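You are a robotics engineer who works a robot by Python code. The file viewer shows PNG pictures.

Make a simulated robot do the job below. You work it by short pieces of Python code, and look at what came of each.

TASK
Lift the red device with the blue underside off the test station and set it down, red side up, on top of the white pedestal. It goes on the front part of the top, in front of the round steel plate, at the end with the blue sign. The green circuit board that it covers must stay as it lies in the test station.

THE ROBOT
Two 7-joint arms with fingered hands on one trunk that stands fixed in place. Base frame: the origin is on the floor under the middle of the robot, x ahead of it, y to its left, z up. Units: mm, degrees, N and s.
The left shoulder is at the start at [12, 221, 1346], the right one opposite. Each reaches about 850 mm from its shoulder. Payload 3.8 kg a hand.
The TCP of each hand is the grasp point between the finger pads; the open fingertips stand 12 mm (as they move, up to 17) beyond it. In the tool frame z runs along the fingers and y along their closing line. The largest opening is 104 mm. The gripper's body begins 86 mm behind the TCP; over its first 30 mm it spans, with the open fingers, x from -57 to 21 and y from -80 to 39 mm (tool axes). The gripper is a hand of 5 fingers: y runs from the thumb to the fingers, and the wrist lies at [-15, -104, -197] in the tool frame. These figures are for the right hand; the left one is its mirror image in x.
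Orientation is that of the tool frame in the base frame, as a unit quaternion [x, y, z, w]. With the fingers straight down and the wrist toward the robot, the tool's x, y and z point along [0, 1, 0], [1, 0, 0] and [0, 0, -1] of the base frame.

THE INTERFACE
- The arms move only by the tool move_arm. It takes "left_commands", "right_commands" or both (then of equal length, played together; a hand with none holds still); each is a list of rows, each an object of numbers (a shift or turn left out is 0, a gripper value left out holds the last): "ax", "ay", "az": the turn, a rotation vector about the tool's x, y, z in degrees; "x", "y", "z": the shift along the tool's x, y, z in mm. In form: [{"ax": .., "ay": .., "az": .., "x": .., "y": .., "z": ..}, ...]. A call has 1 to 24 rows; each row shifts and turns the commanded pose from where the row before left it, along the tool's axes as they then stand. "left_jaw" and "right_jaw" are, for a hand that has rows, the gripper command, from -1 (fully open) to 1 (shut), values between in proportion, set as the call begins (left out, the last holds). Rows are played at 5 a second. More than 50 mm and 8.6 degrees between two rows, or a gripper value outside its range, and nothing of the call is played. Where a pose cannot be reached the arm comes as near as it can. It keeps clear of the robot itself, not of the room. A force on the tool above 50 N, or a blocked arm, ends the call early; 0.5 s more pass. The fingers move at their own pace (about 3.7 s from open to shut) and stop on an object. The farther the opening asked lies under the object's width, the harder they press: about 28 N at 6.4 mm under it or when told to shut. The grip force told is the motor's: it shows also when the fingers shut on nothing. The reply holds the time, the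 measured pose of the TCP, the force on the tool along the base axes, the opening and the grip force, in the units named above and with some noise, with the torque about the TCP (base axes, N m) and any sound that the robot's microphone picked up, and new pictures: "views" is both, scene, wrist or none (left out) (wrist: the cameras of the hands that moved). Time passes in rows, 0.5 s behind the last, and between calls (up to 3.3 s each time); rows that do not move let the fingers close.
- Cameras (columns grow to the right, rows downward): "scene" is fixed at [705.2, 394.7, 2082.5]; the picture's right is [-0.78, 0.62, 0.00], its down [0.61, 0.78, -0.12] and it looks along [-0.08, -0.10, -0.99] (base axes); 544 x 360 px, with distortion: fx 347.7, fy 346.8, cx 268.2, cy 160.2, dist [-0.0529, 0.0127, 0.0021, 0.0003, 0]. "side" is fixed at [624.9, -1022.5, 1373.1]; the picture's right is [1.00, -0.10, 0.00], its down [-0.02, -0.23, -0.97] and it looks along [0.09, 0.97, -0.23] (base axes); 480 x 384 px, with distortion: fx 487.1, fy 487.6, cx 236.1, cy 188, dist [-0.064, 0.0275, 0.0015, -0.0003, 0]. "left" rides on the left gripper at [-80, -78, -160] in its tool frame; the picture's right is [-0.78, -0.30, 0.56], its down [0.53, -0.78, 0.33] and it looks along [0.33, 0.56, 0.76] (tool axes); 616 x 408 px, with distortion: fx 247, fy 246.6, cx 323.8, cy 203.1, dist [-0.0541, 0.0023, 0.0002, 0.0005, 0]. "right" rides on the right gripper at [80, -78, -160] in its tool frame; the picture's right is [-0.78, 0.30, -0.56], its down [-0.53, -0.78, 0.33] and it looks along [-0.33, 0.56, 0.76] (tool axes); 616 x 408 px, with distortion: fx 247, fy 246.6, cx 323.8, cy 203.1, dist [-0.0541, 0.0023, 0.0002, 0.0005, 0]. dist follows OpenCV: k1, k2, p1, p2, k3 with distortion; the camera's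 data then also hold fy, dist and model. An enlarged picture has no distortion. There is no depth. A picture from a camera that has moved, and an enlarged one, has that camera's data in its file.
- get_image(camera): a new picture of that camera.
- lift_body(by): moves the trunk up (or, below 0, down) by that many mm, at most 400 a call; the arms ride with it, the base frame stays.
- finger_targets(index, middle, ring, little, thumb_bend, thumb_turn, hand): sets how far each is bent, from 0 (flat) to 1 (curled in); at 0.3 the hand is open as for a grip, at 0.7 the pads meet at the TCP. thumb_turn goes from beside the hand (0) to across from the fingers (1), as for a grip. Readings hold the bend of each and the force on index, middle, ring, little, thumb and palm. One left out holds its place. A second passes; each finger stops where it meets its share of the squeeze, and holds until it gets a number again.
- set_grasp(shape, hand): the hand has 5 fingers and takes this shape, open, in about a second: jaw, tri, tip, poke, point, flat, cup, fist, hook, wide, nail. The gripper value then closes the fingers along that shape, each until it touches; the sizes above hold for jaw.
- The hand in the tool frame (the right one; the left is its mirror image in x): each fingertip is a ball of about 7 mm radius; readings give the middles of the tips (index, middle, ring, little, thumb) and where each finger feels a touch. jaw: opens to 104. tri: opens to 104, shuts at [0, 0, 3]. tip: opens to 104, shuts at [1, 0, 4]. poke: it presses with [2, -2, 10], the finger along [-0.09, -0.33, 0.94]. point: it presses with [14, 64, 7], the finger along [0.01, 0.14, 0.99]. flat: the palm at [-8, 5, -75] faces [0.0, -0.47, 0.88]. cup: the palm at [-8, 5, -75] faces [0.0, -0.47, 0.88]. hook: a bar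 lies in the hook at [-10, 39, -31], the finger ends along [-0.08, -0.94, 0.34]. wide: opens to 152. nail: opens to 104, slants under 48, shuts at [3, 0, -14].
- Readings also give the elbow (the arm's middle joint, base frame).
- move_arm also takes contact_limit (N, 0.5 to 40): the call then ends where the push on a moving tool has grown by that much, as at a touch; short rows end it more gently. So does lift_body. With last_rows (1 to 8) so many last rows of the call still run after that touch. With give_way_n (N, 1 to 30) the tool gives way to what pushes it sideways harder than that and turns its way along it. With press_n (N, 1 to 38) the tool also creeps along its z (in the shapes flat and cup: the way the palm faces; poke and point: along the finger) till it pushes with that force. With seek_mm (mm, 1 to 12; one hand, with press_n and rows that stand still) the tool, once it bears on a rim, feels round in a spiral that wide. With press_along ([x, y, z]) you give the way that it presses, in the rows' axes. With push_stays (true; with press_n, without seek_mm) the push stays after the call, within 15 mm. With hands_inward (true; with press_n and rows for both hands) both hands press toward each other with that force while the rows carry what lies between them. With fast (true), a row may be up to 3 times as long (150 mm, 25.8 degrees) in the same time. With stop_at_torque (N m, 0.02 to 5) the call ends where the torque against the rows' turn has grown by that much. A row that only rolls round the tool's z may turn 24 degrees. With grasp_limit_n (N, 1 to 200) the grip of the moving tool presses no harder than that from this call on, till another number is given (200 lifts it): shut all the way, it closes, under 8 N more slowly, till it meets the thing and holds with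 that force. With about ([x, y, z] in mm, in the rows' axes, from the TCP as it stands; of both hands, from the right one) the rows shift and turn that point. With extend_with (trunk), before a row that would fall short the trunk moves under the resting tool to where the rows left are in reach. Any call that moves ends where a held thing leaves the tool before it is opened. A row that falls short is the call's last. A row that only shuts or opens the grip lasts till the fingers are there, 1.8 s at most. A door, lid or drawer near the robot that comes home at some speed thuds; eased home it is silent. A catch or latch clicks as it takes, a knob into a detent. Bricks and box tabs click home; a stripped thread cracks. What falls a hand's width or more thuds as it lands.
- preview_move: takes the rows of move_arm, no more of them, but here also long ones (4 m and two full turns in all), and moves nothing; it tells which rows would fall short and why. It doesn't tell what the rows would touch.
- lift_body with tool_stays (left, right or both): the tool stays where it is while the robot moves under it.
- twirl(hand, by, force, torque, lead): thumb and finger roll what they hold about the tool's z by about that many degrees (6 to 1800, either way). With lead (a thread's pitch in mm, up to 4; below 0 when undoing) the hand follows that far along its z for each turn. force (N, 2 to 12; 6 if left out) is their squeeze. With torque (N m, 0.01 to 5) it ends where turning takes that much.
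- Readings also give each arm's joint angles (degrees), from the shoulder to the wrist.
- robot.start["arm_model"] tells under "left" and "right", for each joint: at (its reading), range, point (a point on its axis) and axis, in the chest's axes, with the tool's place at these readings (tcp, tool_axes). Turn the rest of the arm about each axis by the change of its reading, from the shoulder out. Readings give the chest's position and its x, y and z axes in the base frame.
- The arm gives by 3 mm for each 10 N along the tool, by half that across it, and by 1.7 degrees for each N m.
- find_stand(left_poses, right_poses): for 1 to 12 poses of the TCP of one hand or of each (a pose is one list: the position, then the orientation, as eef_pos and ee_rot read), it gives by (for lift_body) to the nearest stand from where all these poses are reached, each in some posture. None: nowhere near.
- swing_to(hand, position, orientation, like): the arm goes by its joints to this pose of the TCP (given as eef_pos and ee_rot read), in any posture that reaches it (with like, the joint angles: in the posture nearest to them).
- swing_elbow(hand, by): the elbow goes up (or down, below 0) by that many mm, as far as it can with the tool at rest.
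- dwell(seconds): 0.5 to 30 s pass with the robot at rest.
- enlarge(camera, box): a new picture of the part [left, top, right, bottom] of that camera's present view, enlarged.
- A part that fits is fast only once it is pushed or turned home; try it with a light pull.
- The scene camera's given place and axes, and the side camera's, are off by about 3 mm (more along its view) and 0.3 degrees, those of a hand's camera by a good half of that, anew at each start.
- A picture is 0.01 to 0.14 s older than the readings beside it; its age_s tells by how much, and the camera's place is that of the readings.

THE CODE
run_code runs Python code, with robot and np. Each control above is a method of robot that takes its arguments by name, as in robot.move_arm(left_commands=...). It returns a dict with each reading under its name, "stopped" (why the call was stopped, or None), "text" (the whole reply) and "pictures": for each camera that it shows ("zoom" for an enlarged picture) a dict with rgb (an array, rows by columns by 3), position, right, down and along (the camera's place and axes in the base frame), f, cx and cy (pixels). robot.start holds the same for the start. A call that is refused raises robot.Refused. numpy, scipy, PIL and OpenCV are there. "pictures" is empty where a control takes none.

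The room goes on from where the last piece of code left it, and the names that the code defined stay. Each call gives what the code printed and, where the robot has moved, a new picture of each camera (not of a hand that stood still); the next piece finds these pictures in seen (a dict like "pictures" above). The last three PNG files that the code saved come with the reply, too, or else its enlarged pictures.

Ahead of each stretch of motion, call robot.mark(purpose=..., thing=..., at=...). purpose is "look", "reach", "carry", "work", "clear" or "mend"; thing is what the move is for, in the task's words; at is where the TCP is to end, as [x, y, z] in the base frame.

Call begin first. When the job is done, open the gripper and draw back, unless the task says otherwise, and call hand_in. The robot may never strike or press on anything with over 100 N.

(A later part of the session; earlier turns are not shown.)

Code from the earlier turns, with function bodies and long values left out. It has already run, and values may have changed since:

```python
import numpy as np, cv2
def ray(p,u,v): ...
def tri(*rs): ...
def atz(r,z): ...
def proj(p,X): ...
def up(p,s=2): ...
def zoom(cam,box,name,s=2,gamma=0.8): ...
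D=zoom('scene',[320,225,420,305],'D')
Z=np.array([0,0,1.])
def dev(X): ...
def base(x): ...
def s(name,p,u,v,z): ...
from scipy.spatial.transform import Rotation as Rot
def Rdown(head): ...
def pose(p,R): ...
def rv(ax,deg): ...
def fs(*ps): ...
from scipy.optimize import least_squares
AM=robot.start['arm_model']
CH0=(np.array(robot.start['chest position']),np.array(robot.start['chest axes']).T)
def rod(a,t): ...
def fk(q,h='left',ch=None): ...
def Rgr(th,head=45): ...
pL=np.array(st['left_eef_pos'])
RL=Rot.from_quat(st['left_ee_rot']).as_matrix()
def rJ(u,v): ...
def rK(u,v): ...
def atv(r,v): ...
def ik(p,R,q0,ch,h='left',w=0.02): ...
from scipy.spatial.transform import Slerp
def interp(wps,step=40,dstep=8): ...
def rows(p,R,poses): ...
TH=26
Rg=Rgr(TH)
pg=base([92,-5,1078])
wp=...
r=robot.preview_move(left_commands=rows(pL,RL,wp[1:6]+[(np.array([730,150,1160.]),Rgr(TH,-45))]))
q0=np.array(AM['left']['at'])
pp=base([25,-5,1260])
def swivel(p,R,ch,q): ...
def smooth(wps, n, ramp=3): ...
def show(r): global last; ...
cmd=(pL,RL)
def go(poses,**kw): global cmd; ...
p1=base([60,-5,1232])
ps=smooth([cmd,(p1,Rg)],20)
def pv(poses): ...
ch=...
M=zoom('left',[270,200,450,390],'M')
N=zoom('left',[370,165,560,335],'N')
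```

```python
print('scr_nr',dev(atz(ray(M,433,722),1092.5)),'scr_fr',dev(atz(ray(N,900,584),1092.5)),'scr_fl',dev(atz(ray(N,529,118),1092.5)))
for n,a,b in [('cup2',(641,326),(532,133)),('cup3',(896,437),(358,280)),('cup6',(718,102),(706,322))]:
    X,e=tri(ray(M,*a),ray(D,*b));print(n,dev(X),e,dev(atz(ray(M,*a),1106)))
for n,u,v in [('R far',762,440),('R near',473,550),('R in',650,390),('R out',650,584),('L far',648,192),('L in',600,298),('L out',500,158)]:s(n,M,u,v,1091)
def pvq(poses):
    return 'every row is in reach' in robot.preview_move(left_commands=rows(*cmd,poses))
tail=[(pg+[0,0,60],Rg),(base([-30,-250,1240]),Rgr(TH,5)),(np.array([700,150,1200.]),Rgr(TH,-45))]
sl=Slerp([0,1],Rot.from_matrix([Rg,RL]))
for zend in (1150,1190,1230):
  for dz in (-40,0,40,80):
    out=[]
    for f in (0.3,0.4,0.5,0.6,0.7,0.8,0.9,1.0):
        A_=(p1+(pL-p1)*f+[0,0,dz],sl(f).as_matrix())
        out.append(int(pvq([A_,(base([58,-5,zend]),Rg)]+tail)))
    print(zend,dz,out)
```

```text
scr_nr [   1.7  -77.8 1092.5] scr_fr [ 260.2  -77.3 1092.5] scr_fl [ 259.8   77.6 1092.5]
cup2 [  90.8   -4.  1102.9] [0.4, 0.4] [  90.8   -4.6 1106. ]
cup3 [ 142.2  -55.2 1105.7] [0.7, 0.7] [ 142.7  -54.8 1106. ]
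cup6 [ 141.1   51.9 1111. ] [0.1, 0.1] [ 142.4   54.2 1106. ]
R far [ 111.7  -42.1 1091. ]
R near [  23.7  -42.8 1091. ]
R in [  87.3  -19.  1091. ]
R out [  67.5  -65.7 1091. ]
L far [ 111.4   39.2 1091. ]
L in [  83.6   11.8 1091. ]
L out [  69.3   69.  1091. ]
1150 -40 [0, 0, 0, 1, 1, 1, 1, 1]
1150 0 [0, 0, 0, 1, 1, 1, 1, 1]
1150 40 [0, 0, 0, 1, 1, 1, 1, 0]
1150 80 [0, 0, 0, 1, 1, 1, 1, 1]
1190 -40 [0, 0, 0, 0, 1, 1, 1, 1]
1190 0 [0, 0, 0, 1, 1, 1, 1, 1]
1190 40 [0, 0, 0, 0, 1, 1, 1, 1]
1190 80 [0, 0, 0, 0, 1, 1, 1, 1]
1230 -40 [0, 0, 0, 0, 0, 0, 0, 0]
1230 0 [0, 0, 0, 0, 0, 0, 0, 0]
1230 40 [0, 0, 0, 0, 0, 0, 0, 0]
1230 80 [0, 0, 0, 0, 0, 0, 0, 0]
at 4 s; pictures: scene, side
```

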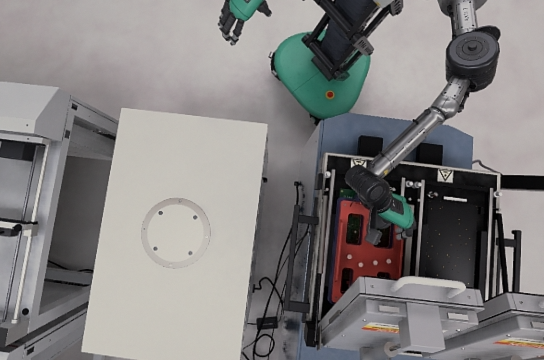

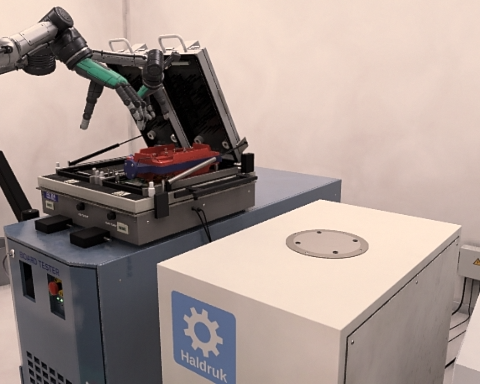

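```python
TH=27;Rg=Rgr(TH);pg=base([93.5,-4,1078])
A_=(p1+(pL-p1)*0.7+[0,0,-55],sl(0.7).as_matrix())
pre=(base([70,-4,1140]),Rg)
tail=[(pg,Rg),(base([85,-5,1115]),Rg),(base([10,-5,1155]),Rg),(base([-30,-250,1155]),Rgr(TH,5)),(np.array([730,150,1160.]),Rgr(TH,-45))]
ps=smooth([cmd,A_],13,2)
if pv(ps+[pre]+tail):
    robot.mark(purpose='mend',thing='red device',at=[float(x) for x in A_[0]])
    go(ps)
    ps=smooth([cmd,pre],15,3)
    if pv(ps+tail):
        robot.mark(purpose='reach',thing='red device',at=[float(x) for x in pg])
        go(ps)
```

```text
every row is in reach
left fingertips at the last pose, as now bent (base frame): [[760.0, 169.0, 1159.0], [749.0, 179.0, 1152.0], [738.0, 191.0, 1148.0], [726.0, 205.0, 1152.0], [705.0, 123.0, 1158.0]]
stopped None t 7.6 dev [-126.4   22.8 1179.3]
time: 7.6
left_eef_pos: [374.7, 513.0, 1179.3]
left_ee_rot: [0.424, 0.902, 0.033, 0.077]
left_wrist_force: [-0.7, 0.0, -0.7]
left_torque: [-0.01, -0.06, 0.04]
left_grip_width: 55.7
left_grasp_force: 0.0
left_shape: jaw
left_bend: [0.49, 0.49, 0.48, 0.49, 0.49, 1.0]
left_finger forces: [0.1, 0.1, 0.0, 0.1, 0.0, 0.0]
left_fingertips: [[-5.8, 35.3, 3.9], [11.1, 35.5, 3.6], [26.0, 35.5, 0.1], [41.9, 37.5, -12.0], [-0.6, -36.2, 2.9]]
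left_joint angles: [-30.1, 57.0, 50.4, 125.3, 45.6, -82.4, 45.8]
left_elbow: [-43.4, 478.4, 1217.0]
right_eef_pos: [468.7, 16.6, 1267.0]
right_ee_rot: [0.707, 0.707, -0.001, -0.001]
right_wrist_force: [0.4, -0.3, 0.5]
right_torque: [0.01, -0.02, -0.01]
right_grip_width: 103.8
right_grasp_force: 0.1
right_shape: jaw
right_bend: [0.3, 0.3, 0.3, 0.3, 0.3, 0.97]
right_finger forces: [0.0, 0.0, 0.0, 0.0, 0.1, 0.0]
right_fingertips: [[5.9, 57.4, 3.2], [-11.1, 58.5, 3.9], [-27.8, 59.6, -0.2], [-42.9, 57.3, -19.3], [0.5, -59.5, 2.4]]
right_joint angles: [94.2, 22.6, -74.6, 103.0, -119.4, 97.7, -105.8]
right_elbow: [289.2, -309.6, 1371.6]
left joints allow a turn about the tool's z of: [210.0, -160.0]
trunk travel left (down, up): [-416.0, 40.0]
chest position: [-28.1, 0.4, 1345.8]
chest axes: [[1.0, 0.0, -0.0055], [0.0, 1.0, -0.0001], [0.0055, 0.0001, 1.0]]
every row is in reach
left fingertips at the last pose, as now bent (base frame): [[760.0, 169.0, 1159.0], [749.0, 179.0, 1152.0], [738.0, 191.0, 1148.0], [726.0, 205.0, 1152.0], [705.0, 123.0, 1158.0]]
stopped None t 11.3 dev [  68.9   -4.2 1139.9]
time: 11.3
left_eef_pos: [531.9, 632.0, 1139.9]
left_ee_rot: [-0.371, 0.899, 0.087, 0.216]
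left_wrist_force: [-0.1, 0.2, 0.4]
left_torque: [0.03, -0.01, -0.03]
left_grip_width: 55.7
left_grasp_force: 0.0
left_shape: jaw
left_bend: [0.49, 0.49, 0.48, 0.49, 0.49, 1.0]
left_finger forces: [0.1, 0.0, 0.0, 0.0, 0.0, 0.0]
left_fingertips: [[-5.8, 35.3, 3.9], [11.1, 35.5, 3.6], [26.0, 35.5, 0.1], [41.9, 37.5, -12.0], [-0.6, -36.2, 2.9]]
left_joint angles: [-66.3, 138.7, 24.0, 50.4, 92.6, -76.1, 147.5]
left_elbow: [231.3, 405.2, 1411.8]
right_eef_pos: [468.7, 16.6, 1267.0]
right_ee_rot: [0.707, 0.707, -0.001, -0.001]
right_wrist_force: [-0.1, 0.1, 0.4]
right_torque: [0.04, -0.03, 0.03]
right_grip_width: 103.8
right_grasp_force: 0.1
right_shape: jaw
right_bend: [0.3, 0.3, 0.3, 0.3, 0.3, 0.97]
right_finger forces: [0.0, 0.1, 0.1, 0.0, 0.0, 0.0]
right_fingertips: [[5.9, 57.4, 3.2], [-11.1, 58.5, 3.9], [-27.8, 59.6, -0.2], [-42.9, 57.3, -19.3], [0.5, -59.5, 2.4]]
right_joint angles: [94.1, 22.6, -74.6, 103.1, -119.4, 97.6, -105.7]
right_elbow: [289.2, -309.6, 1371.6]
left joints allow a turn about the tool's z of: [190.0, 0.0]
trunk travel left (down, up): [-416.0, 40.0]
chest position: [-26.6, 0.3, 1347.1]
chest axes: [[1.0, 0.0, -0.0053], [0.0, 1.0, -0.0001], [0.0053, 0.0001, 1.0]]
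at 11 s; pictures: scene, left, side
```

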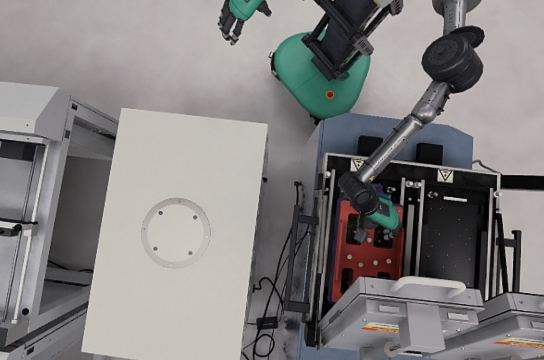

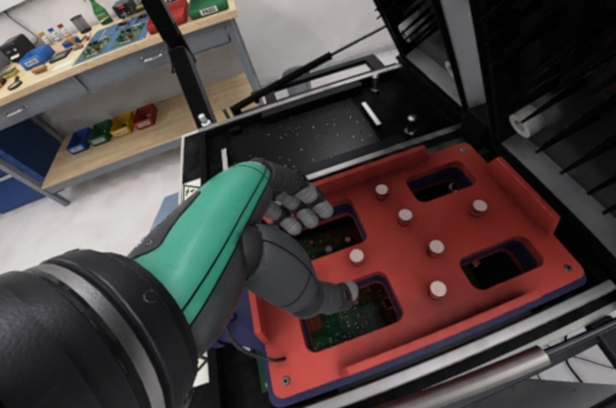

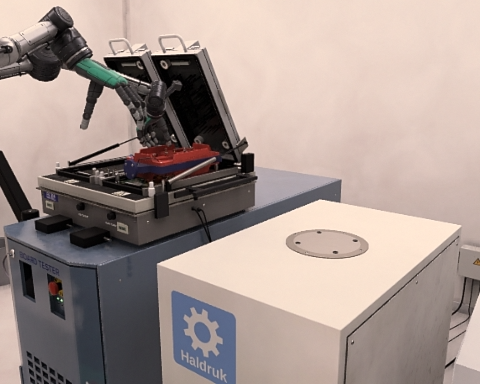

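```python
pv(tail)
tips=np.array(last['left_fingertips'])
qA=np.array([-30.1,57.0,50.4,125.3,45.6,-82.4,45.8])
def sim(qa,qb,ch=CH0,n=7):
    for t in np.linspace(0,1,n):
        p,R,pts=fk(qa+(qb-qa)*t,'left',ch);print('  tcp',dev(p),'low tip',round((p+tips@R.T)[:,2].min()-7),'cam',dev(p+R@[-80,-78,-160]),'elb',pts[3])
for B_ in ([62,-4,1230],[55,-4,1200]):
  for like in ([62,25,10,55,-45,-105,98],[68,42,-25,55,-5,-110,118],[76,50,-50,55,17,-110,125]):
    q1,e=ik(base(B_),Rg,np.array(like,float),CH0);print(B_,'q1',q1,round(e,1));sim(qA,q1)
```

```text
left hand would fall short: row 1, 2, 5 (row 1: joint 1, 2 at its end (1 is at the shoulder); short by 53.0 mm and 0.0 degrees; another posture of the arm reaches the last pose; with extend_with the robot looks for a place from which the rows are in reach)
left fingertips at the last pose, as now bent (base frame): [[760.0, 169.0, 1159.0], [749.0, 179.0, 1152.0], [738.0, 191.0, 1148.0], [726.0, 205.0, 1152.0], [705.0, 123.0, 1158.0]]
[62, -4, 1230] q1 [  64.5   24.6   10.7   53.6  -44.1 -103.3  100.2] 0.0
  tcp [-127.    24.  1181.4] low tip 1167 cam [-230.1  -28.8 1338.5] elb [ -43.5  478.9 1216.9]
  tcp [ -56.4   82.4 1179.5] low tip 1165 cam [-139.2   15.1 1342.9] elb [ -10.   463.1 1181.7]
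  tcp [ -10.2  117.5 1158.1] low tip 1144 cam [ -65.6   48.2 1331.9] elb [  38.5  444.7 1158.3]
  tcp [  20.7  118.5 1134.7] low tip 1116 cam [  -7.9   53.7 1316.6] elb [  97.   423.8 1152.4]
  tcp [  42.5   89.  1130. ] low tip 1110 cam [  34.3   27.5 1315. ] elb [ 158.7  400.5 1167.2]
  tcp [  57.    42.8 1159.5] low tip 1140 cam [  58.7  -22.5 1343.3] elb [ 215.9  375.2 1203.4]
  tcp [  62.   -4. 1230.] low tip 1211 cam [  60.6  -82.  1408.9] elb [ 260.9  348.1 1258.8]
[62, -4, 1230] q1 [  67.3   42.6  -25.3   53.6   -4.3 -110.   115.7] 0.0
  tcp [-127.    24.  1181.4] low tip 1167 cam [-230.1  -28.8 1338.5] elb [ -43.5  478.9 1216.9]
  tcp [ -77.8   38.  1155.2] low tip 1143 cam [-147.8  -19.  1328.3] elb [  -4.   470.1 1191.7]
  tcp [ -38.6   33.9 1129.5] low tip 1111 cam [ -77.5  -21.1 1312.7] elb [  43.9  460.1 1179.2]
  tcp [  -6.3   17.3 1116.4] low tip 1096 cam [ -20.9  -36.1 1303.5] elb [  96.1  448.8 1181.9]
  tcp [  21.5   -1.5 1125.2] low tip 1105 cam [  21.5  -57.8 1312.1] elb [ 147.5  436.6 1201.1]
  tcp [  45.5  -11.5 1162.3] low tip 1143 cam [  49.4  -76.2 1346.3] elb [ 192.8  423.6 1236. ]
  tcp [  62.   -4. 1230.] low tip 1211 cam [  60.6  -82.  1408.9] elb [ 227.2  410.1 1284.4]
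[62, -4, 1230] q1 [  75.9   50.4  -49.6   53.6   17.3 -109.   124.9] 0.0
  tcp [-127.    24.  1181.4] low tip 1167 cam [-230.1  -28.8 1338.5] elb [ -43.5  478.9 1216.9]
  tcp [ -90.8   10.1 1143.9] low tip 1129 cam [-154.1  -39.  1321.9] elb [   2.   472.6 1195.2]
  tcp [ -60.1  -16.3 1115.1] low tip 1094 cam [ -89.1  -61.4 1302.7] elb [  53.1  465.2 1188.8]
  tcp [ -31.1  -42.4 1103.4] low tip 1081 cam [ -35.9  -88.7 1292.9] elb [ 104.8  457.  1198.9]
  tcp [   0.1  -55.2 1115.4] low tip 1094 cam [   7.2 -108.4 1303. ] elb [ 151.7  448.5 1225. ]
  tcp [  33.6  -44.4 1156.4] low tip 1138 cam [  40.8 -108.7 1340.5] elb [ 189.1  440.1 1264.9]
  tcp [  62.   -4. 1230.] low tip 1211 cam [  60.6  -82.  1408.9] elb [ 213.1  432.2 1315. ]
[55, -4, 1200] q1 [  59.    23.7   12.2   57.8  -43.3 -102.9  101.4] 0.0
  tcp [-127.    24.  1181.4] low tip 1167 cam [-230.1  -28.8 1338.5] elb [ -43.5  478.9 1216.9]
  tcp [ -59.7   81.5 1177.2] low tip 1163 cam [-142.5   14.  1340.5] elb [ -12.9  462.7 1181.5]
  tcp [ -15.8  117.1 1154. ] low tip 1140 cam [ -71.4   46.7 1327.3] elb [  32.2  443.8 1156.5]
  tcp [  13.4  120.  1127.8] low tip 1109 cam [ -15.8   53.6 1309. ] elb [  87.6  422.3 1147.1]
  tcp [  33.9   92.5 1117.8] low tip 1098 cam [  25.1   29.4 1302.2] elb [ 147.4  398.5 1156.5]
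  tcp [  48.3   46.4 1139.3] low tip 1120 cam [  49.6  -20.  1322.8] elb [ 204.7  372.5 1186. ]
  tcp [  55.   -4. 1200.] low tip 1181 cam [  53.6  -82.  1378.9] elb [ 252.5  344.7 1234.1]
[55, -4, 1200] q1 [  61.4   43.5  -23.7   57.8   -2.8 -110.   118.5] 0.0
  tcp [-127.    24.  1181.4] low tip 1167 cam [-230.1  -28.8 1338.5] elb [ -43.5  478.9 1216.9]
  tcp [ -81.4   37.  1153.7] low tip 1141 cam [-151.1  -20.4 1326.7] elb [  -6.6  470.6 1192.7]
  tcp [ -44.7   33.8 1126.3] low tip 1108 cam [ -83.2  -22.  1309.3] elb [  38.   461.1 1179.6]
  tcp [ -14.2   19.5 1110. ] low tip 1089 cam [ -28.4  -35.  1296.8] elb [  86.8  450.5 1179.7]
  tcp [  12.5    2.5 1113.2] low tip 1093 cam [  13.   -54.5 1299.8] elb [ 135.8  439.1 1194.3]
  tcp [  36.4   -7.8 1142.1] low tip 1123 cam [  40.8  -72.7 1326.1] elb [ 180.4  426.8 1223.1]
  tcp [  55.   -4. 1200.] low tip 1181 cam [  53.6  -82.  1378.9] elb [ 216.7  414.2 1264.4]
[55, -4, 1200] q1 [  70.8   52.1  -48.8   57.8   19.3 -108.6  128.5] 0.0
  tcp [-127.    24.  1181.4] low tip 1167 cam [-230.1  -28.8 1338.5] elb [ -43.5  478.9 1216.9]
  tcp [ -94.4    8.2 1143. ] low tip 1128 cam [-157.6  -41.  1321. ] elb [   0.   473.4 1196.7]
  tcp [ -66.3  -17.4 1112.8] low tip 1092 cam [ -95.1  -63.  1300.3] elb [  48.2  466.9 1190.3]
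  tcp [ -39.1  -41.3 1097.8] low tip 1075 cam [ -43.5  -88.1 1287.2] elb [  96.8  459.8 1198.5]
  tcp [  -9.1  -52.2 1104. ] low tip 1083 cam [  -1.4 -105.6 1291.5] elb [ 141.3  452.4 1220.9]
  tcp [  24.3  -41.4 1136.6] low tip 1118 cam [  32.1 -105.4 1320.8] elb [ 177.8  445.2 1255.5]
  tcp [  55.   -4. 1200.] low tip 1181 cam [  53.6  -82.  1378.9] elb [ 203.1  438.6 1299.7]
at 11 s; pictures: scene, side
```

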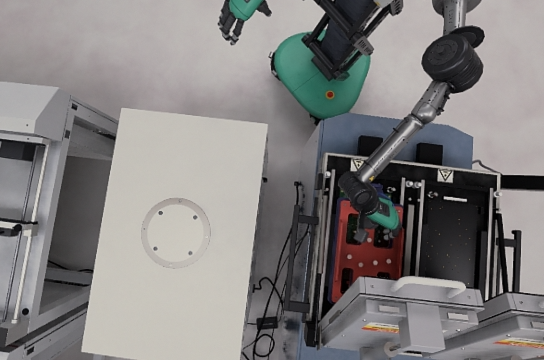

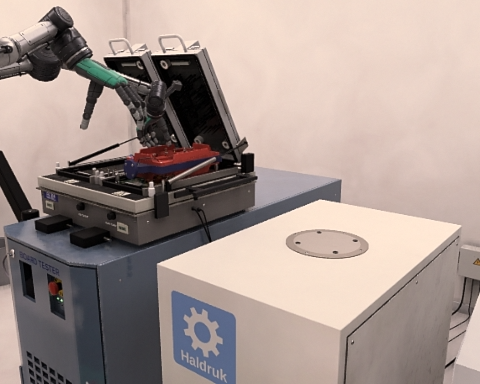

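```python
A2=(base([-115,20,1205]),sl(0.6).as_matrix())
ps=smooth([cmd,(base([30,0,1172]),sl(0.12).as_matrix()),A2],13,2)
pv(ps)
robot.mark(purpose='mend',thing='red device',at=[float(x) for x in A2[0]])
go(ps)
qA=np.array(last['left_joint angles'])
for B_ in ([45,-4,1245],[10,-4,1240]):
  for like in ([66,12,25,60,-60,-100,90],[62,22,10,60,-45,-108,98]):
    q1,e=ik(base(B_),Rg,np.array(like,float),CH0);print(B_,'q1',q1,round(e,1));sim(qA,q1)
```

```text
every row is in reach
left fingertips at the last pose, as now bent (base frame): [[411.0, 543.0, 1208.0], [398.0, 553.0, 1205.0], [385.0, 564.0, 1207.0], [371.0, 573.0, 1216.0], [365.0, 490.0, 1198.0]]
stopped None t 14.3 dev [-115.6   20.  1205.8]
time: 14.3
left_eef_pos: [384.3, 518.6, 1205.8]
left_ee_rot: [0.316, 0.942, 0.043, 0.103]
left_wrist_force: [-0.7, -0.5, -0.4]
left_torque: [0.0, 0.02, -0.02]
left_grip_width: 55.7
left_grasp_force: 0.0
left_shape: jaw
left_bend: [0.49, 0.49, 0.48, 0.49, 0.49, 1.0]
left_finger forces: [0.1, 0.0, 0.1, 0.0, 0.1, 0.1]
left_fingertips: [[-5.8, 35.3, 3.9], [11.1, 35.5, 3.6], [26.0, 35.5, 0.1], [41.9, 37.5, -12.0], [-0.6, -36.2, 2.9]]
left_joint angles: [20.2, 131.6, -36.7, 125.1, 63.8, -42.2, 99.5]
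left_elbow: [-30.0, 452.1, 1526.3]
right_eef_pos: [468.6, 16.5, 1266.7]
right_ee_rot: [0.707, 0.707, -0.001, -0.001]
right_wrist_force: [-0.1, 0.0, -0.6]
right_torque: [-0.03, 0.03, 0.01]
right_grip_width: 103.8
right_grasp_force: 0.1
right_shape: jaw
right_bend: [0.3, 0.3, 0.3, 0.3, 0.3, 0.97]
right_finger forces: [0.0, 0.0, 0.0, 0.1, 0.0, 0.1]
right_fingertips: [[5.9, 57.4, 3.2], [-11.1, 58.5, 3.9], [-27.8, 59.6, -0.2], [-42.9, 57.3, -19.3], [0.5, -59.5, 2.4]]
right_joint angles: [94.0, 22.6, -74.7, 103.2, -119.5, 97.5, -105.7]
right_elbow: [289.2, -309.6, 1371.6]
left joints allow a turn about the tool's z of: [360.0, -140.0]
trunk travel left (down, up): [-416.0, 40.0]
chest position: [-28.9, -0.0, 1347.7]
chest axes: [[1.0, 0.0, -0.0051], [0.0, 1.0, 0.0], [0.0051, 0.0, 1.0]]
[45, -4, 1245] q1 [  65.6   14.9   25.2   60.5  -62.  -100.3   91.9] 0.0
  tcp [-115.4   20.5 1205.8] low tip 1191 cam [-208.5  -46.1 1363.8] elb [ -28.1  451.5 1525.1]
  tcp [ -25.4  -30.3 1316.2] low tip 1290 cam [-172.8  -76.3 1435.6] elb [ -10.6  496.9 1446.3]
  tcp [  37.1  -14.4 1433.6] low tip 1402 cam [-132.4  -66.6 1515. ] elb [  31.1  513.6 1368. ]
  tcp [  76.3   56.2 1487.4] low tip 1459 cam [ -83.7  -22.9 1566.2] elb [  91.6  500.4 1303. ]
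  tcp [  97.6  114.7 1444.8] low tip 1420 cam [ -26.8   18.8 1560.6] elb [ 161.   458.6 1260.4]
  tcp [  92.6   97.1 1340.9] low tip 1315 cam [  25.3    8.6 1501.3] elb [ 226.7  392.6 1244.8]
  tcp [  45.   -4. 1245.] low tip 1226 cam [  43.6  -82.  1423.9] elb [ 275.9  308.8 1254.8]
[45, -4, 1245] q1 [  62.4   24.    10.9   60.5  -44.7 -107.2   97.2] 0.0
  tcp [-115.4   20.5 1205.8] low tip 1191 cam [-208.5  -46.1 1363.8] elb [ -28.1  451.5 1525.1]
  tcp [ -27.8  -11.5 1292.2] low tip 1268 cam [-163.8  -67.1 1420.6] elb [ -13.1  494.6 1451.8]
  tcp [  37.8    0.9 1379.5] low tip 1350 cam [-116.   -61.7 1482.2] elb [  23.5  513.1 1378.1]
  tcp [  79.5   48.  1421.3] low tip 1395 cam [ -65.4  -33.8 1523.4] elb [  77.5  505.6 1314.6]
  tcp [  98.4   86.5 1395. ] low tip 1375 cam [ -14.2   -7.2 1523.9] elb [ 141.4  472.9 1269.6]
  tcp [  89.8   72.8 1320.7] low tip 1298 cam [  28.1  -15.7 1483.3] elb [ 205.3  418.  1247.6]
  tcp [  45.   -4. 1245.] low tip 1226 cam [  43.6  -82.  1423.9] elb [ 258.6  345.6 1249.2]
[10, -4, 1240] q1 [  58.9   11.2   25.5   73.6  -62.9 -104.1   87.5] 0.0
  tcp [-115.4   20.5 1205.8] low tip 1191 cam [-208.5  -46.1 1363.8] elb [ -28.1  451.5 1525.1]
  tcp [ -39.   -42.3 1297.5] low tip 1272 cam [-184.8  -87.  1419.4] elb [  -7.4  497.9 1444.1]
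  tcp [  17.1  -46.8 1406.5] low tip 1374 cam [-153.3  -93.3 1489.5] elb [  35.3  513.7 1362. ]
  tcp [  53.6    7.9 1468. ] low tip 1438 cam [-111.4  -64.5 1543. ] elb [  94.5  497.5 1291.5]
  tcp [  72.2   68.3 1440.6] low tip 1419 cam [ -60.   -25.9 1548.9] elb [ 160.8  451.2 1242.1]
  tcp [  63.    70.7 1343.9] low tip 1319 cam [ -11.5  -20.9 1499.3] elb [ 222.5  379.9 1218.8]
  tcp [  10.   -4. 1240.] low tip 1221 cam [   8.6  -82.  1418.9] elb [ 267.4  291.  1221.7]
[10, -4, 1240] q1 [  54.9   22.5   11.9   73.6  -45.1 -112.7   94.1] 0.0
  tcp [-115.4   20.5 1205.8] low tip 1191 cam [-208.5  -46.1 1363.8] elb [ -28.1  451.5 1525.1]
  tcp [ -41.4  -20.8 1275.1] low tip 1251 cam [-175.3  -77.1 1405.3] elb [ -10.2  495.1 1451.3]
  tcp [  16.9  -25.  1353.5] low tip 1324 cam [-136.5  -85.9 1457.6] elb [  26.1  513.3 1375.6]
  tcp [  54.7    8.3 1399.8] low tip 1372 cam [ -93.   -71.2 1499.5] elb [  77.4  504.8 1307.6]
  tcp [  70.3   47.  1385.7] low tip 1364 cam [ -47.5  -47.6 1509.2] elb [ 136.9  470.4 1255.5]
  tcp [  58.1   49.4 1319.5] low tip 1299 cam [  -8.5  -43.  1478. ] elb [ 196.2  413.5 1224.3]
  tcp [  10.   -4. 1240.] low tip 1221 cam [   8.6  -82.  1418.9] elb [ 245.9  339.  1215.7]
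at 14 s; pictures: scene, left, side
```

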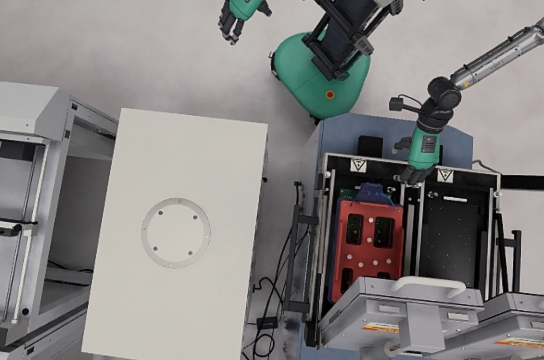

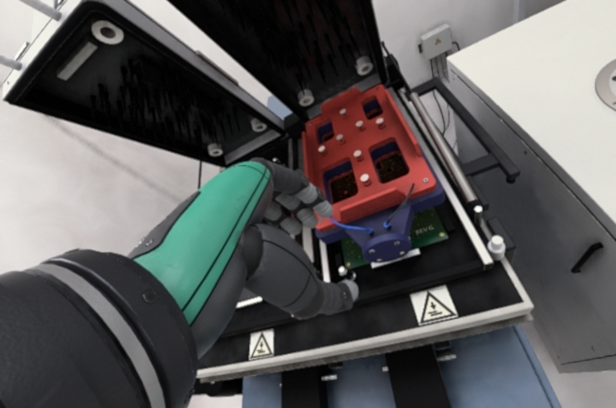

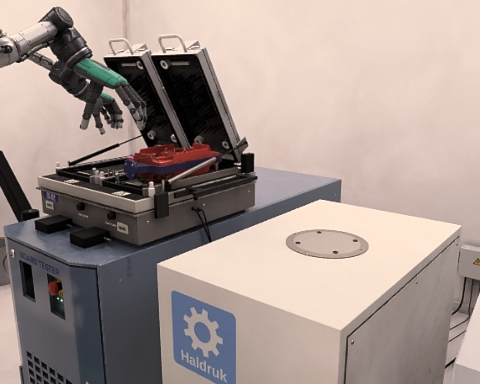

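```python
HP=np.vstack([tips,[[11,55,-42],[-10,52,-42],[46,35,-48],[11,35,-82],[49,19,-82],[-80,-78,-160],[15,-104,-197],[15,-70,-153]]]);HR=np.r_[[8]*5,10,10,10,12,12,28,55,45]
def clear(p,R):
    d=dev(p+HP@R.T);ul=np.where(d[:,2]<1431,125+(1431-d[:,2])*0.5,118)
    lid=((ul-d[:,0])*0.89-HR).min()
    lo=np.array([-72,-95,1000]);hi=np.array([278,95,1113])
    dv=(np.linalg.norm(np.maximum(0,np.maximum(lo-d,d-hi)),axis=1)-HR).min()
    return lid,dv
for B_ in ([10,-4,1170],[30,-4,1170],[30,-4,1210],[50,-4,1160],[10,-30,1210]):
  for like in ([55,22,10,66,-45,-108,98],[55,34,-2,66,-25,-110,108],[58,44,-20,66,-4,-112,116]):
    q1,e=ik(base(B_),Rg,np.array(like,float),CH0)
    F_=[fk(qA+(q1-qA)*t) for t in np.linspace(0,1,21)]
    c=np.array([clear(f[0],f[1]) for f in F_]).min(0)
    n=F_[-1][0]-F_[0][0];n/=np.linalg.norm(n)
    print(B_,q1,round(e,1),'lid,dev',c,'off line',round(max(np.linalg.norm(np.cross(f[0]-F_[0][0],n)) for f in F_)),'zmin',round(min(f[0][2] for f in F_)))
```

```text
[10, -4, 1170] [  46.3   20.5   14.5   74.8  -43.1 -108.1   99.7] 0.0 lid,dev [43.1 37.1] off line 208 zmin 1170
[10, -4, 1170] [  44.5   32.2    1.1   74.8  -24.6 -114.   109.1] 0.0 lid,dev [74.3 37.1] off line 150 zmin 1170
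[10, -4, 1170] [  44.5   32.2    1.1   74.8  -24.5 -114.   109.1] 0.0 lid,dev [74.3 37.1] off line 150 zmin 1170
[30, -4, 1170] [  50.1   21.7   14.    67.9  -42.7 -105.1  101.3] 0.0 lid,dev [26.4 37.1] off line 218 zmin 1170
[30, -4, 1170] [  48.6   32.6   -0.5   67.9  -24.1 -110.6  109.9] 0.0 lid,dev [58.8 37.1] off line 159 zmin 1170
[30, -4, 1170] [  51.    44.1  -18.    67.9   -3.2 -113.   120.8] 0.0 lid,dev [87.1 37.1] off line 110 zmin 1170
[30, -4, 1210] [  54.7   22.8   12.5   67.6  -43.6 -107.9   98.2] 0.0 lid,dev [21.2 77.1] off line 191 zmin 1206
[30, -4, 1210] [  53.5   33.5   -2.    67.6  -24.8 -113.4  106.8] 0.0 lid,dev [52.8 77.1] off line 135 zmin 1206
[30, -4, 1210] [  53.7   35.3   -4.5   67.6  -21.6 -114.   108.4] 0.0 lid,dev [57.4 77.1] off line 128 zmin 1206
[50, -4, 1160] [  53.4   22.6   13.7   60.   -42.4 -101.1  103.8] 0.0 lid,dev [10.  27.1] off line 237 zmin 1160
[50, -4, 1160] [  52.3   32.3   -1.5   60.   -24.3 -105.9  111.3] 0.0 lid,dev [43.  27.1] off line 178 zmin 1160
[50, -4, 1160] [  54.7   42.4  -19.7   60.    -4.3 -108.2  120.7] 0.0 lid,dev [71.2 27.1] off line 127 zmin 1160
[10, -30, 1210] [  53.5   19.9   10.9   71.1  -45.  -111.2   99. ] 0.0 lid,dev [35.4 77.1] off line 182 zmin 1206
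[10, -30, 1210] [  52.8   24.5    5.1   71.1  -37.3 -114.   102.4] 0.0 lid,dev [48.5 77.1] off line 159 zmin 1206
[10, -30, 1210] [  52.8   24.5    5.1   71.1  -37.3 -114.   102.5] 0.0 lid,dev [48.5 77.1] off line 159 zmin 1206
at 14 s; pictures: none, as the robot has not moved
```

```python
pB=base([52,-4,1165]);q1,e=ik(pB,Rg,np.array([56,42.5,-20,60,-4,-108,120.]),CH0)
robot.mark(purpose='reach',thing='red device',at=[float(x) for x in pg])
try:
    r=robot.swing_to(hand='left',position=pose(pB,Rg)[:3],orientation=pose(pB,Rg)[3:],like=[float(x) for x in q1]);show(r);cmd=(pB,Rg)
    pv([pre]+tail)
except robot.Refused as e:print('REF',e)
```

```text
stopped None t 17.5 dev [  51.9   -3.6 1164.7]
time: 17.5
left_eef_pos: [519.4, 620.4, 1164.7]
left_ee_rot: [-0.372, 0.898, 0.089, 0.218]
left_wrist_force: [-0.2, -0.4, 0.5]
left_torque: [0.0, 0.01, 0.02]
left_grip_width: 55.4
left_grasp_force: 0.1
left_shape: jaw
left_bend: [0.49, 0.49, 0.48, 0.49, 0.49, 1.0]
left_finger forces: [0.1, 0.0, 0.0, 0.0, 0.0, 0.1]
left_fingertips: [[-5.8, 35.3, 3.9], [11.1, 35.5, 3.6], [26.0, 35.5, 0.1], [41.9, 37.5, -12.0], [-0.6, -36.2, 2.9]]
left_joint angles: [55.0, 41.5, -17.9, 59.7, -6.4, -108.1, 119.5]
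left_elbow: [209.8, 406.8, 1239.5]
right_eef_pos: [468.9, 16.6, 1266.7]
right_ee_rot: [0.707, 0.707, -0.001, -0.001]
right_wrist_force: [0.0, -0.1, -0.3]
right_torque: [0.0, -0.02, -0.02]
right_grip_width: 103.8
right_grasp_force: 0.1
right_shape: jaw
right_bend: [0.3, 0.3, 0.3, 0.3, 0.3, 0.97]
right_finger forces: [0.1, 0.1, 0.1, 0.0, 0.1, 0.0]
right_fingertips: [[5.9, 57.4, 3.2], [-11.1, 58.5, 3.9], [-27.8, 59.6, -0.2], [-42.9, 57.3, -19.3], [0.5, -59.5, 2.4]]
right_joint angles: [94.1, 22.6, -74.7, 103.1, -119.4, 97.6, -105.7]
right_elbow: [289.2, -309.6, 1371.6]
trunk travel left (down, up): [-416.0, 40.0]
chest position: [-29.1, -0.3, 1346.3]
chest axes: [[1.0, 0.0, -0.0055], [0.0, 1.0, 0.0], [0.0055, 0.0, 1.0]]
every row is in reach
left fingertips at the last pose, as now bent (base frame): [[760.0, 170.0, 1159.0], [749.0, 180.0, 1152.0], [738.0, 192.0, 1148.0], [726.0, 206.0, 1152.0], [705.0, 124.0, 1157.0]]
at 18 s; pictures: scene, left, side
```

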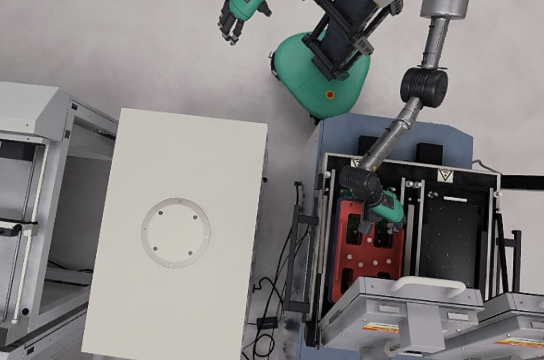

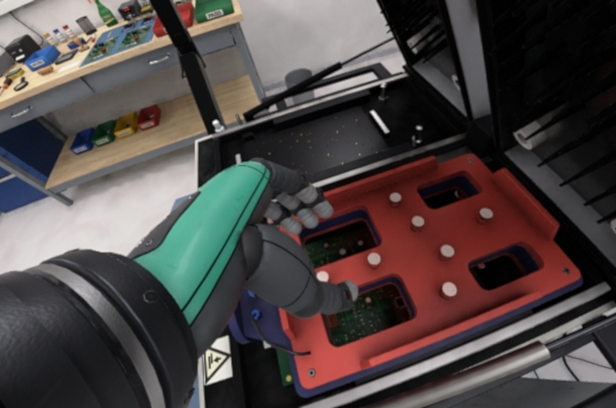

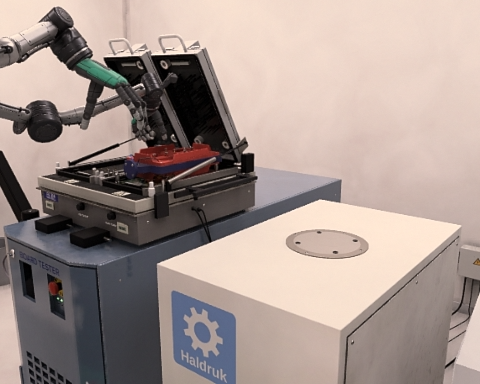

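```python
ps=smooth([cmd,(base([84,-4,1112]),Rg),(pg,Rg)],10,2)
r=go(ps,contact_limit=6)
Q=zoom('left',[240,170,420,350],'Q')
R_=zoom('side',[115,110,225,198],'R')
T_=zoom('scene',[335,170,425,250],'T')
```

```text
stopped None t 21.8 dev [  93.9   -3.  1078.3]
time: 21.8
left_eef_pos: [548.7, 650.5, 1078.3]
left_ee_rot: [-0.371, 0.898, 0.089, 0.218]
left_wrist_force: [-0.7, 0.8, 0.3]
left_torque: [-0.01, 0.02, 0.01]
left_grip_width: 55.4
left_grasp_force: 0.0
left_shape: jaw
left_bend: [0.49, 0.49, 0.48, 0.49, 0.49, 1.0]
left_finger forces: [0.1, 0.1, 0.1, 0.0, 0.1, 0.0]
left_fingertips: [[-5.8, 35.3, 3.9], [11.1, 35.5, 3.6], [26.0, 35.5, 0.1], [41.9, 37.5, -12.0], [-0.6, -36.2, 2.9]]
left_joint angles: [63.3, 34.0, -21.0, 29.5, -10.6, -87.1, 124.6]
left_elbow: [243.9, 374.7, 1258.3]
right_eef_pos: [468.9, 16.6, 1266.8]
right_ee_rot: [0.707, 0.707, -0.001, -0.001]
right_wrist_force: [-0.4, 0.1, 0.0]
right_torque: [0.01, 0.02, 0.01]
right_grip_width: 103.8
right_grasp_force: 0.0
right_shape: jaw
right_bend: [0.3, 0.3, 0.3, 0.3, 0.3, 0.97]
right_finger forces: [0.1, 0.1, 0.0, 0.1, 0.0, 0.0]
right_fingertips: [[5.9, 57.4, 3.2], [-11.1, 58.5, 3.9], [-27.8, 59.6, -0.2], [-42.9, 57.3, -19.3], [0.5, -59.5, 2.4]]
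right_joint angles: [94.1, 22.6, -74.6, 103.1, -119.4, 97.6, -105.7]
right_elbow: [289.2, -309.6, 1371.6]
left joints allow a turn about the tool's z of: [120.0, 0.0]
trunk travel left (down, up): [-416.0, 40.0]
chest position: [-29.1, -0.2, 1346.3]
chest axes: [[1.0, 0.0, -0.0055], [0.0, 1.0, -0.0001], [0.0055, 0.0001, 1.0]]
at 22 s; pictures: scene, left, side, Q.png, R.png, T.png
```

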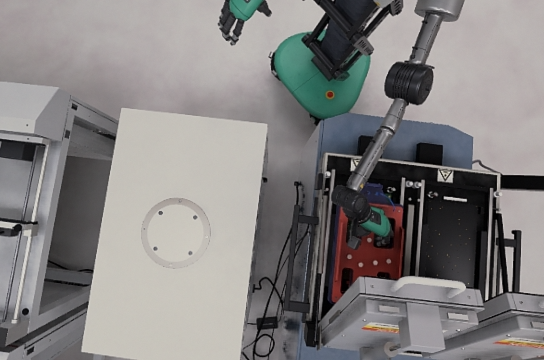

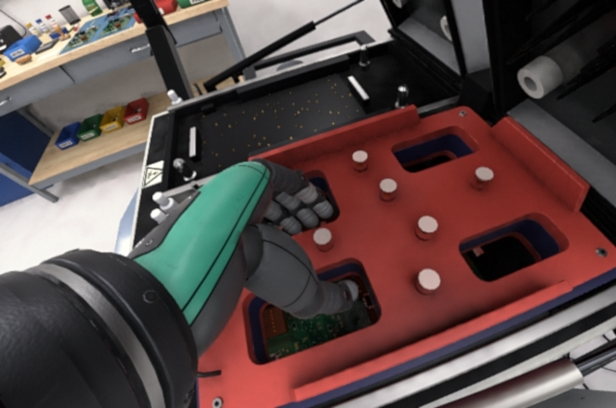

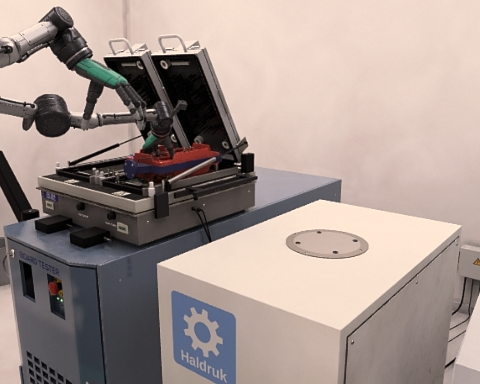

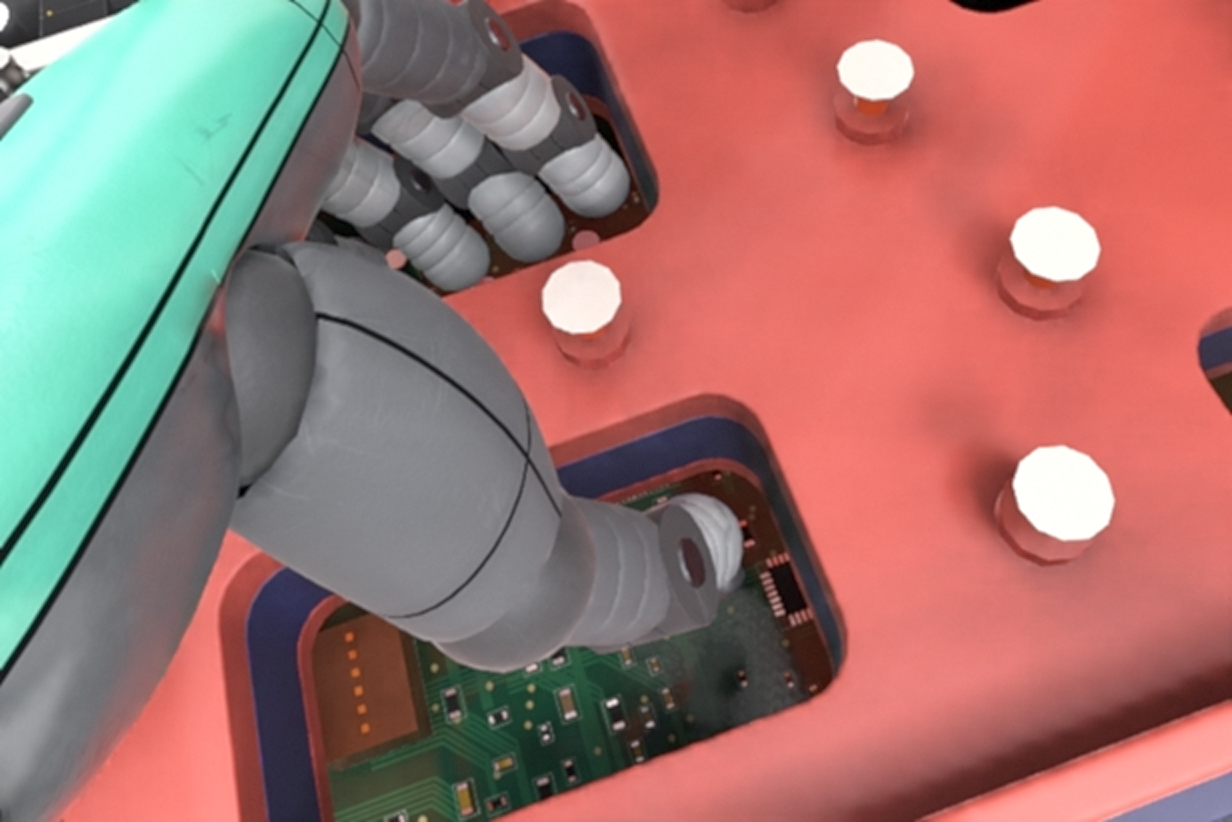

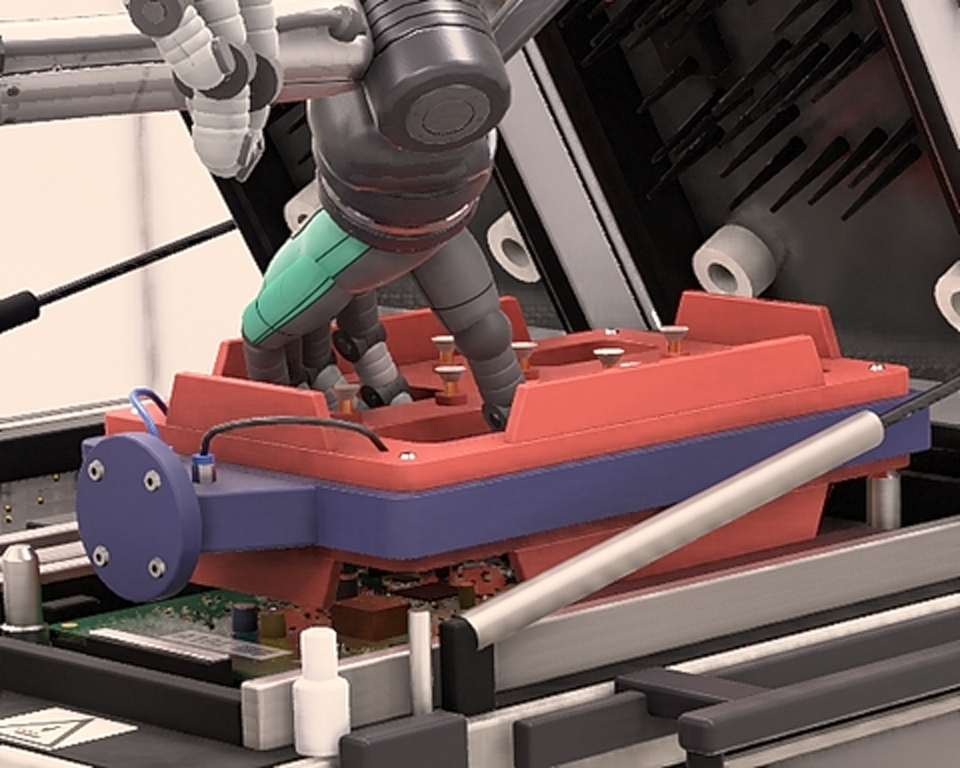

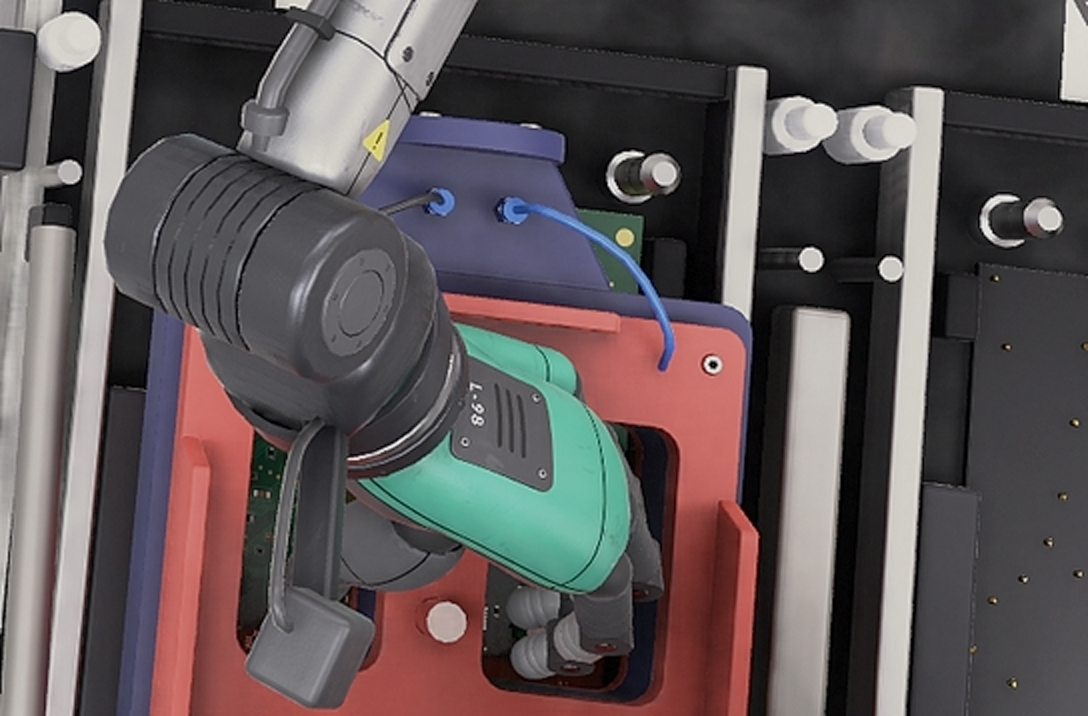

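```python
r=go([cmd]*4,left_jaw=1)
ref_left=robot.get_image(camera='left')['pictures']['left']
Q1=zoom('left',[240,170,420,350],'Q1')
```

```text
stopped None t 24.2 dev [  93.9   -3.  1078.2]
time: 24.2
left_eef_pos: [548.7, 650.6, 1078.2]
left_ee_rot: [-0.368, 0.899, 0.09, 0.218]
left_wrist_force: [0.2, -0.8, 0.2]
left_mean force: [0.09, -0.25, 0.07]
left_torque: [0.02, -0.05, -0.21]
left_grip_width: 22.1
left_grasp_force: 27.9
left_shape: jaw
left_bend: [0.62, 0.62, 0.62, 0.64, 0.58, 1.0]
left_finger forces: [13.3, 6.8, 4.0, 3.4, 27.5, 0.0]
left_fingertips: [[-6.7, 18.6, 4.1], [11.1, 19.0, 3.6], [27.0, 19.4, -1.0], [42.8, 17.9, -12.8], [0.1, -22.6, 3.0]]
left_touch: [[-5.7, 14.0, 3.9], [10.9, 13.9, 4.2], [26.6, 14.6, 0.3], [42.4, 13.6, -12.7], [0.1, -18.3, 3.4]]
left_joint angles: [63.0, 34.1, -21.0, 30.0, -10.5, -87.0, 124.3]
left_elbow: [241.5, 377.8, 1258.5]
right_eef_pos: [468.7, 16.4, 1266.9]
right_ee_rot: [0.707, 0.707, -0.001, -0.001]
right_wrist_force: [-0.2, -0.2, -1.2]
right_mean force: [0.02, 0.05, 0.04]
right_torque: [0.0, -0.02, 0.0]
right_grip_width: 103.8
right_grasp_force: 0.1
right_shape: jaw
right_bend: [0.3, 0.3, 0.3, 0.3, 0.3, 0.97]
right_finger forces: [0.0, 0.1, 0.0, 0.1, 0.1, 0.0]
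right_fingertips: [[5.9, 57.4, 3.2], [-11.1, 58.5, 3.9], [-27.8, 59.6, -0.2], [-42.9, 57.3, -19.3], [0.5, -59.5, 2.4]]
right_joint angles: [94.1, 22.6, -74.6, 103.1, -119.4, 97.6, -105.7]
right_elbow: [289.2, -309.6, 1371.6]
left joints allow a turn about the tool's z of: [120.0, 0.0]
trunk travel left (down, up): [-416.0, 40.0]
chest position: [-29.4, -0.4, 1346.3]
chest axes: [[1.0, 0.0, -0.0053], [0.0, 1.0, 0.0001], [0.0053, -0.0001, 1.0]]
at 24 s; pictures: scene, left, side, Q1.png
```

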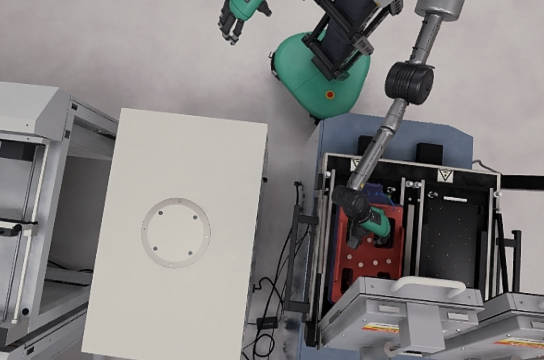

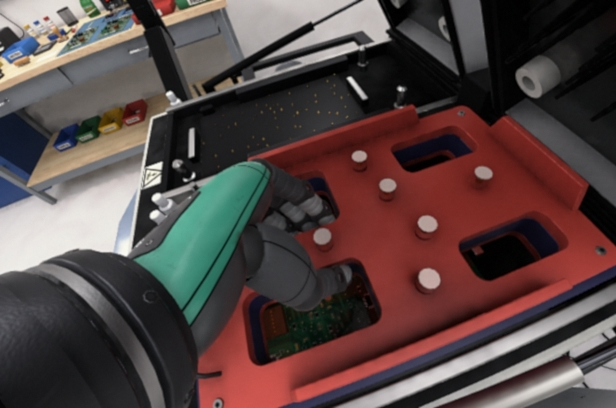

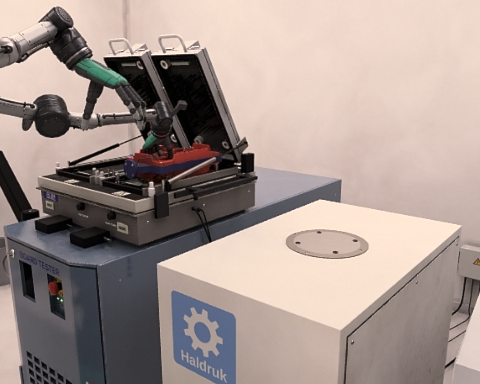

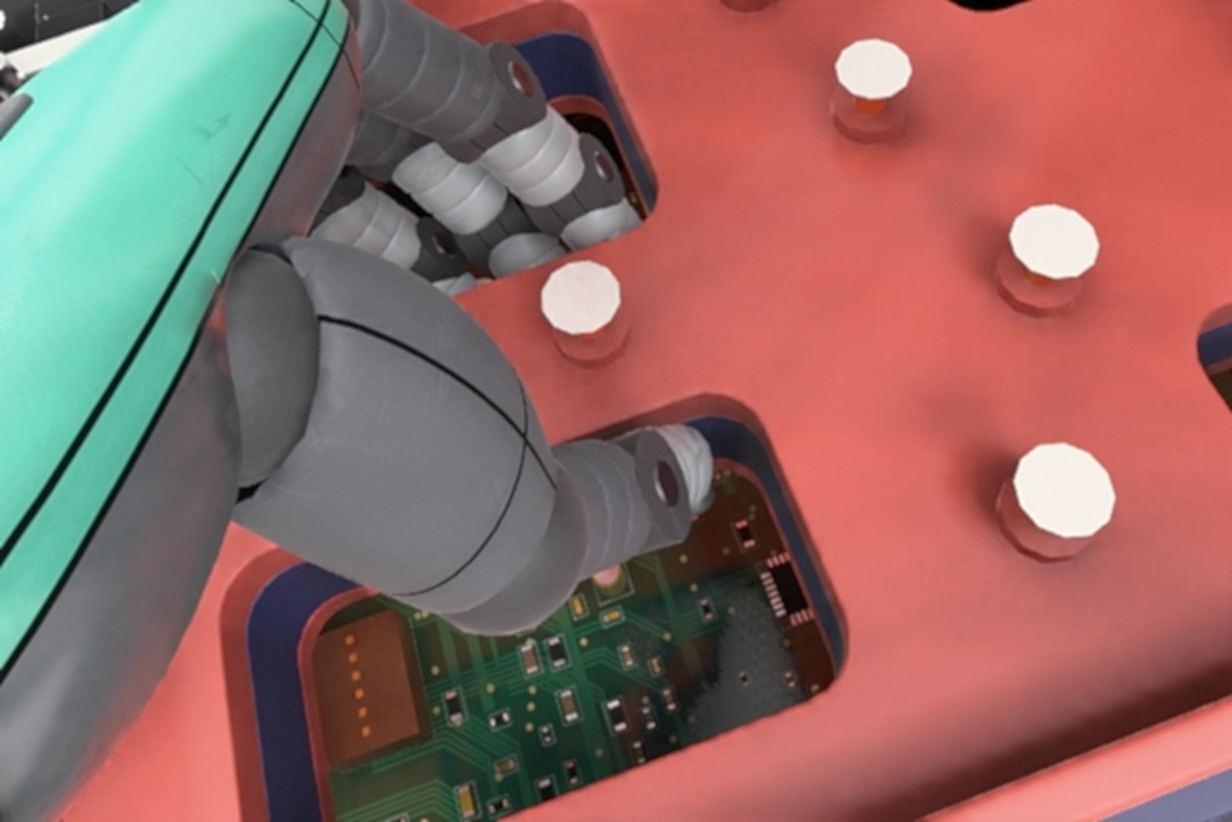

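```python
robot.mark(purpose='carry',thing='red device',at=[float(x) for x in base([-110,-570,938])])
r=go([(pg+[0,0,h],Rg) for h in (2,5,9,13,16)])
R1=zoom('side',[115,110,225,198],'R1')
Q2=zoom('left',[240,170,420,350],'Q2')
```

```text
stopped None t 25.8 dev [  94.5   -3.8 1092.7]
time: 25.8
left_eef_pos: [549.7, 650.4, 1092.7]
left_ee_rot: [-0.371, 0.9, 0.087, 0.211]
left_wrist_force: [0.2, 0.5, -7.8]
left_torque: [-0.22, 0.14, 0.02]
left_grip_width: 22.1
left_grasp_force: 28.0
left_shape: jaw
left_bend: [0.61, 0.62, 0.63, 0.65, 0.59, 1.0]
left_finger forces: [14.2, 6.6, 2.7, 3.4, 24.8, 0.0]
left_fingertips: [[-5.8, 18.8, 3.8], [10.8, 18.8, 4.6], [25.9, 17.1, -0.2], [41.2, 16.2, -13.1], [-2.1, -22.7, 3.0]]
left_touch: [[-6.5, 14.0, 4.2], [11.1, 14.0, 4.1], [26.9, 11.9, -0.1], [54.6, 27.2, -47.8], [-1.6, -17.4, 2.3]]
left_joint angles: [64.2, 34.5, -20.8, 31.1, -10.6, -89.4, 122.7]
left_elbow: [244.0, 377.3, 1262.8]
right_eef_pos: [468.3, 17.7, 1266.8]
right_ee_rot: [0.707, 0.707, -0.002, -0.001]
right_wrist_force: [0.8, 0.3, 0.0]
right_torque: [0.02, -0.02, -0.03]
right_grip_width: 103.8
right_grasp_force: 0.1
right_shape: jaw
right_bend: [0.3, 0.3, 0.3, 0.3, 0.3, 0.97]
right_finger forces: [0.0, 0.0, 0.0, 0.0, 0.0, 0.0]
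right_fingertips: [[5.9, 57.4, 3.2], [-11.1, 58.5, 3.9], [-27.8, 59.6, -0.2], [-42.9, 57.3, -19.3], [0.5, -59.5, 2.4]]
right_joint angles: [94.1, 22.6, -74.6, 103.1, -119.4, 97.6, -105.7]
right_elbow: [289.2, -309.6, 1371.6]
left joints allow a turn about the tool's z of: [120.0, 0.0]
trunk travel left (down, up): [-416.0, 40.0]
chest position: [-26.8, -0.2, 1346.0]
chest axes: [[1.0, 0.0, -0.0062], [0.0, 1.0, -0.0011], [0.0062, 0.0011, 1.0]]
at 26 s; pictures: scene, left, side, R1.png, Q2.png
```

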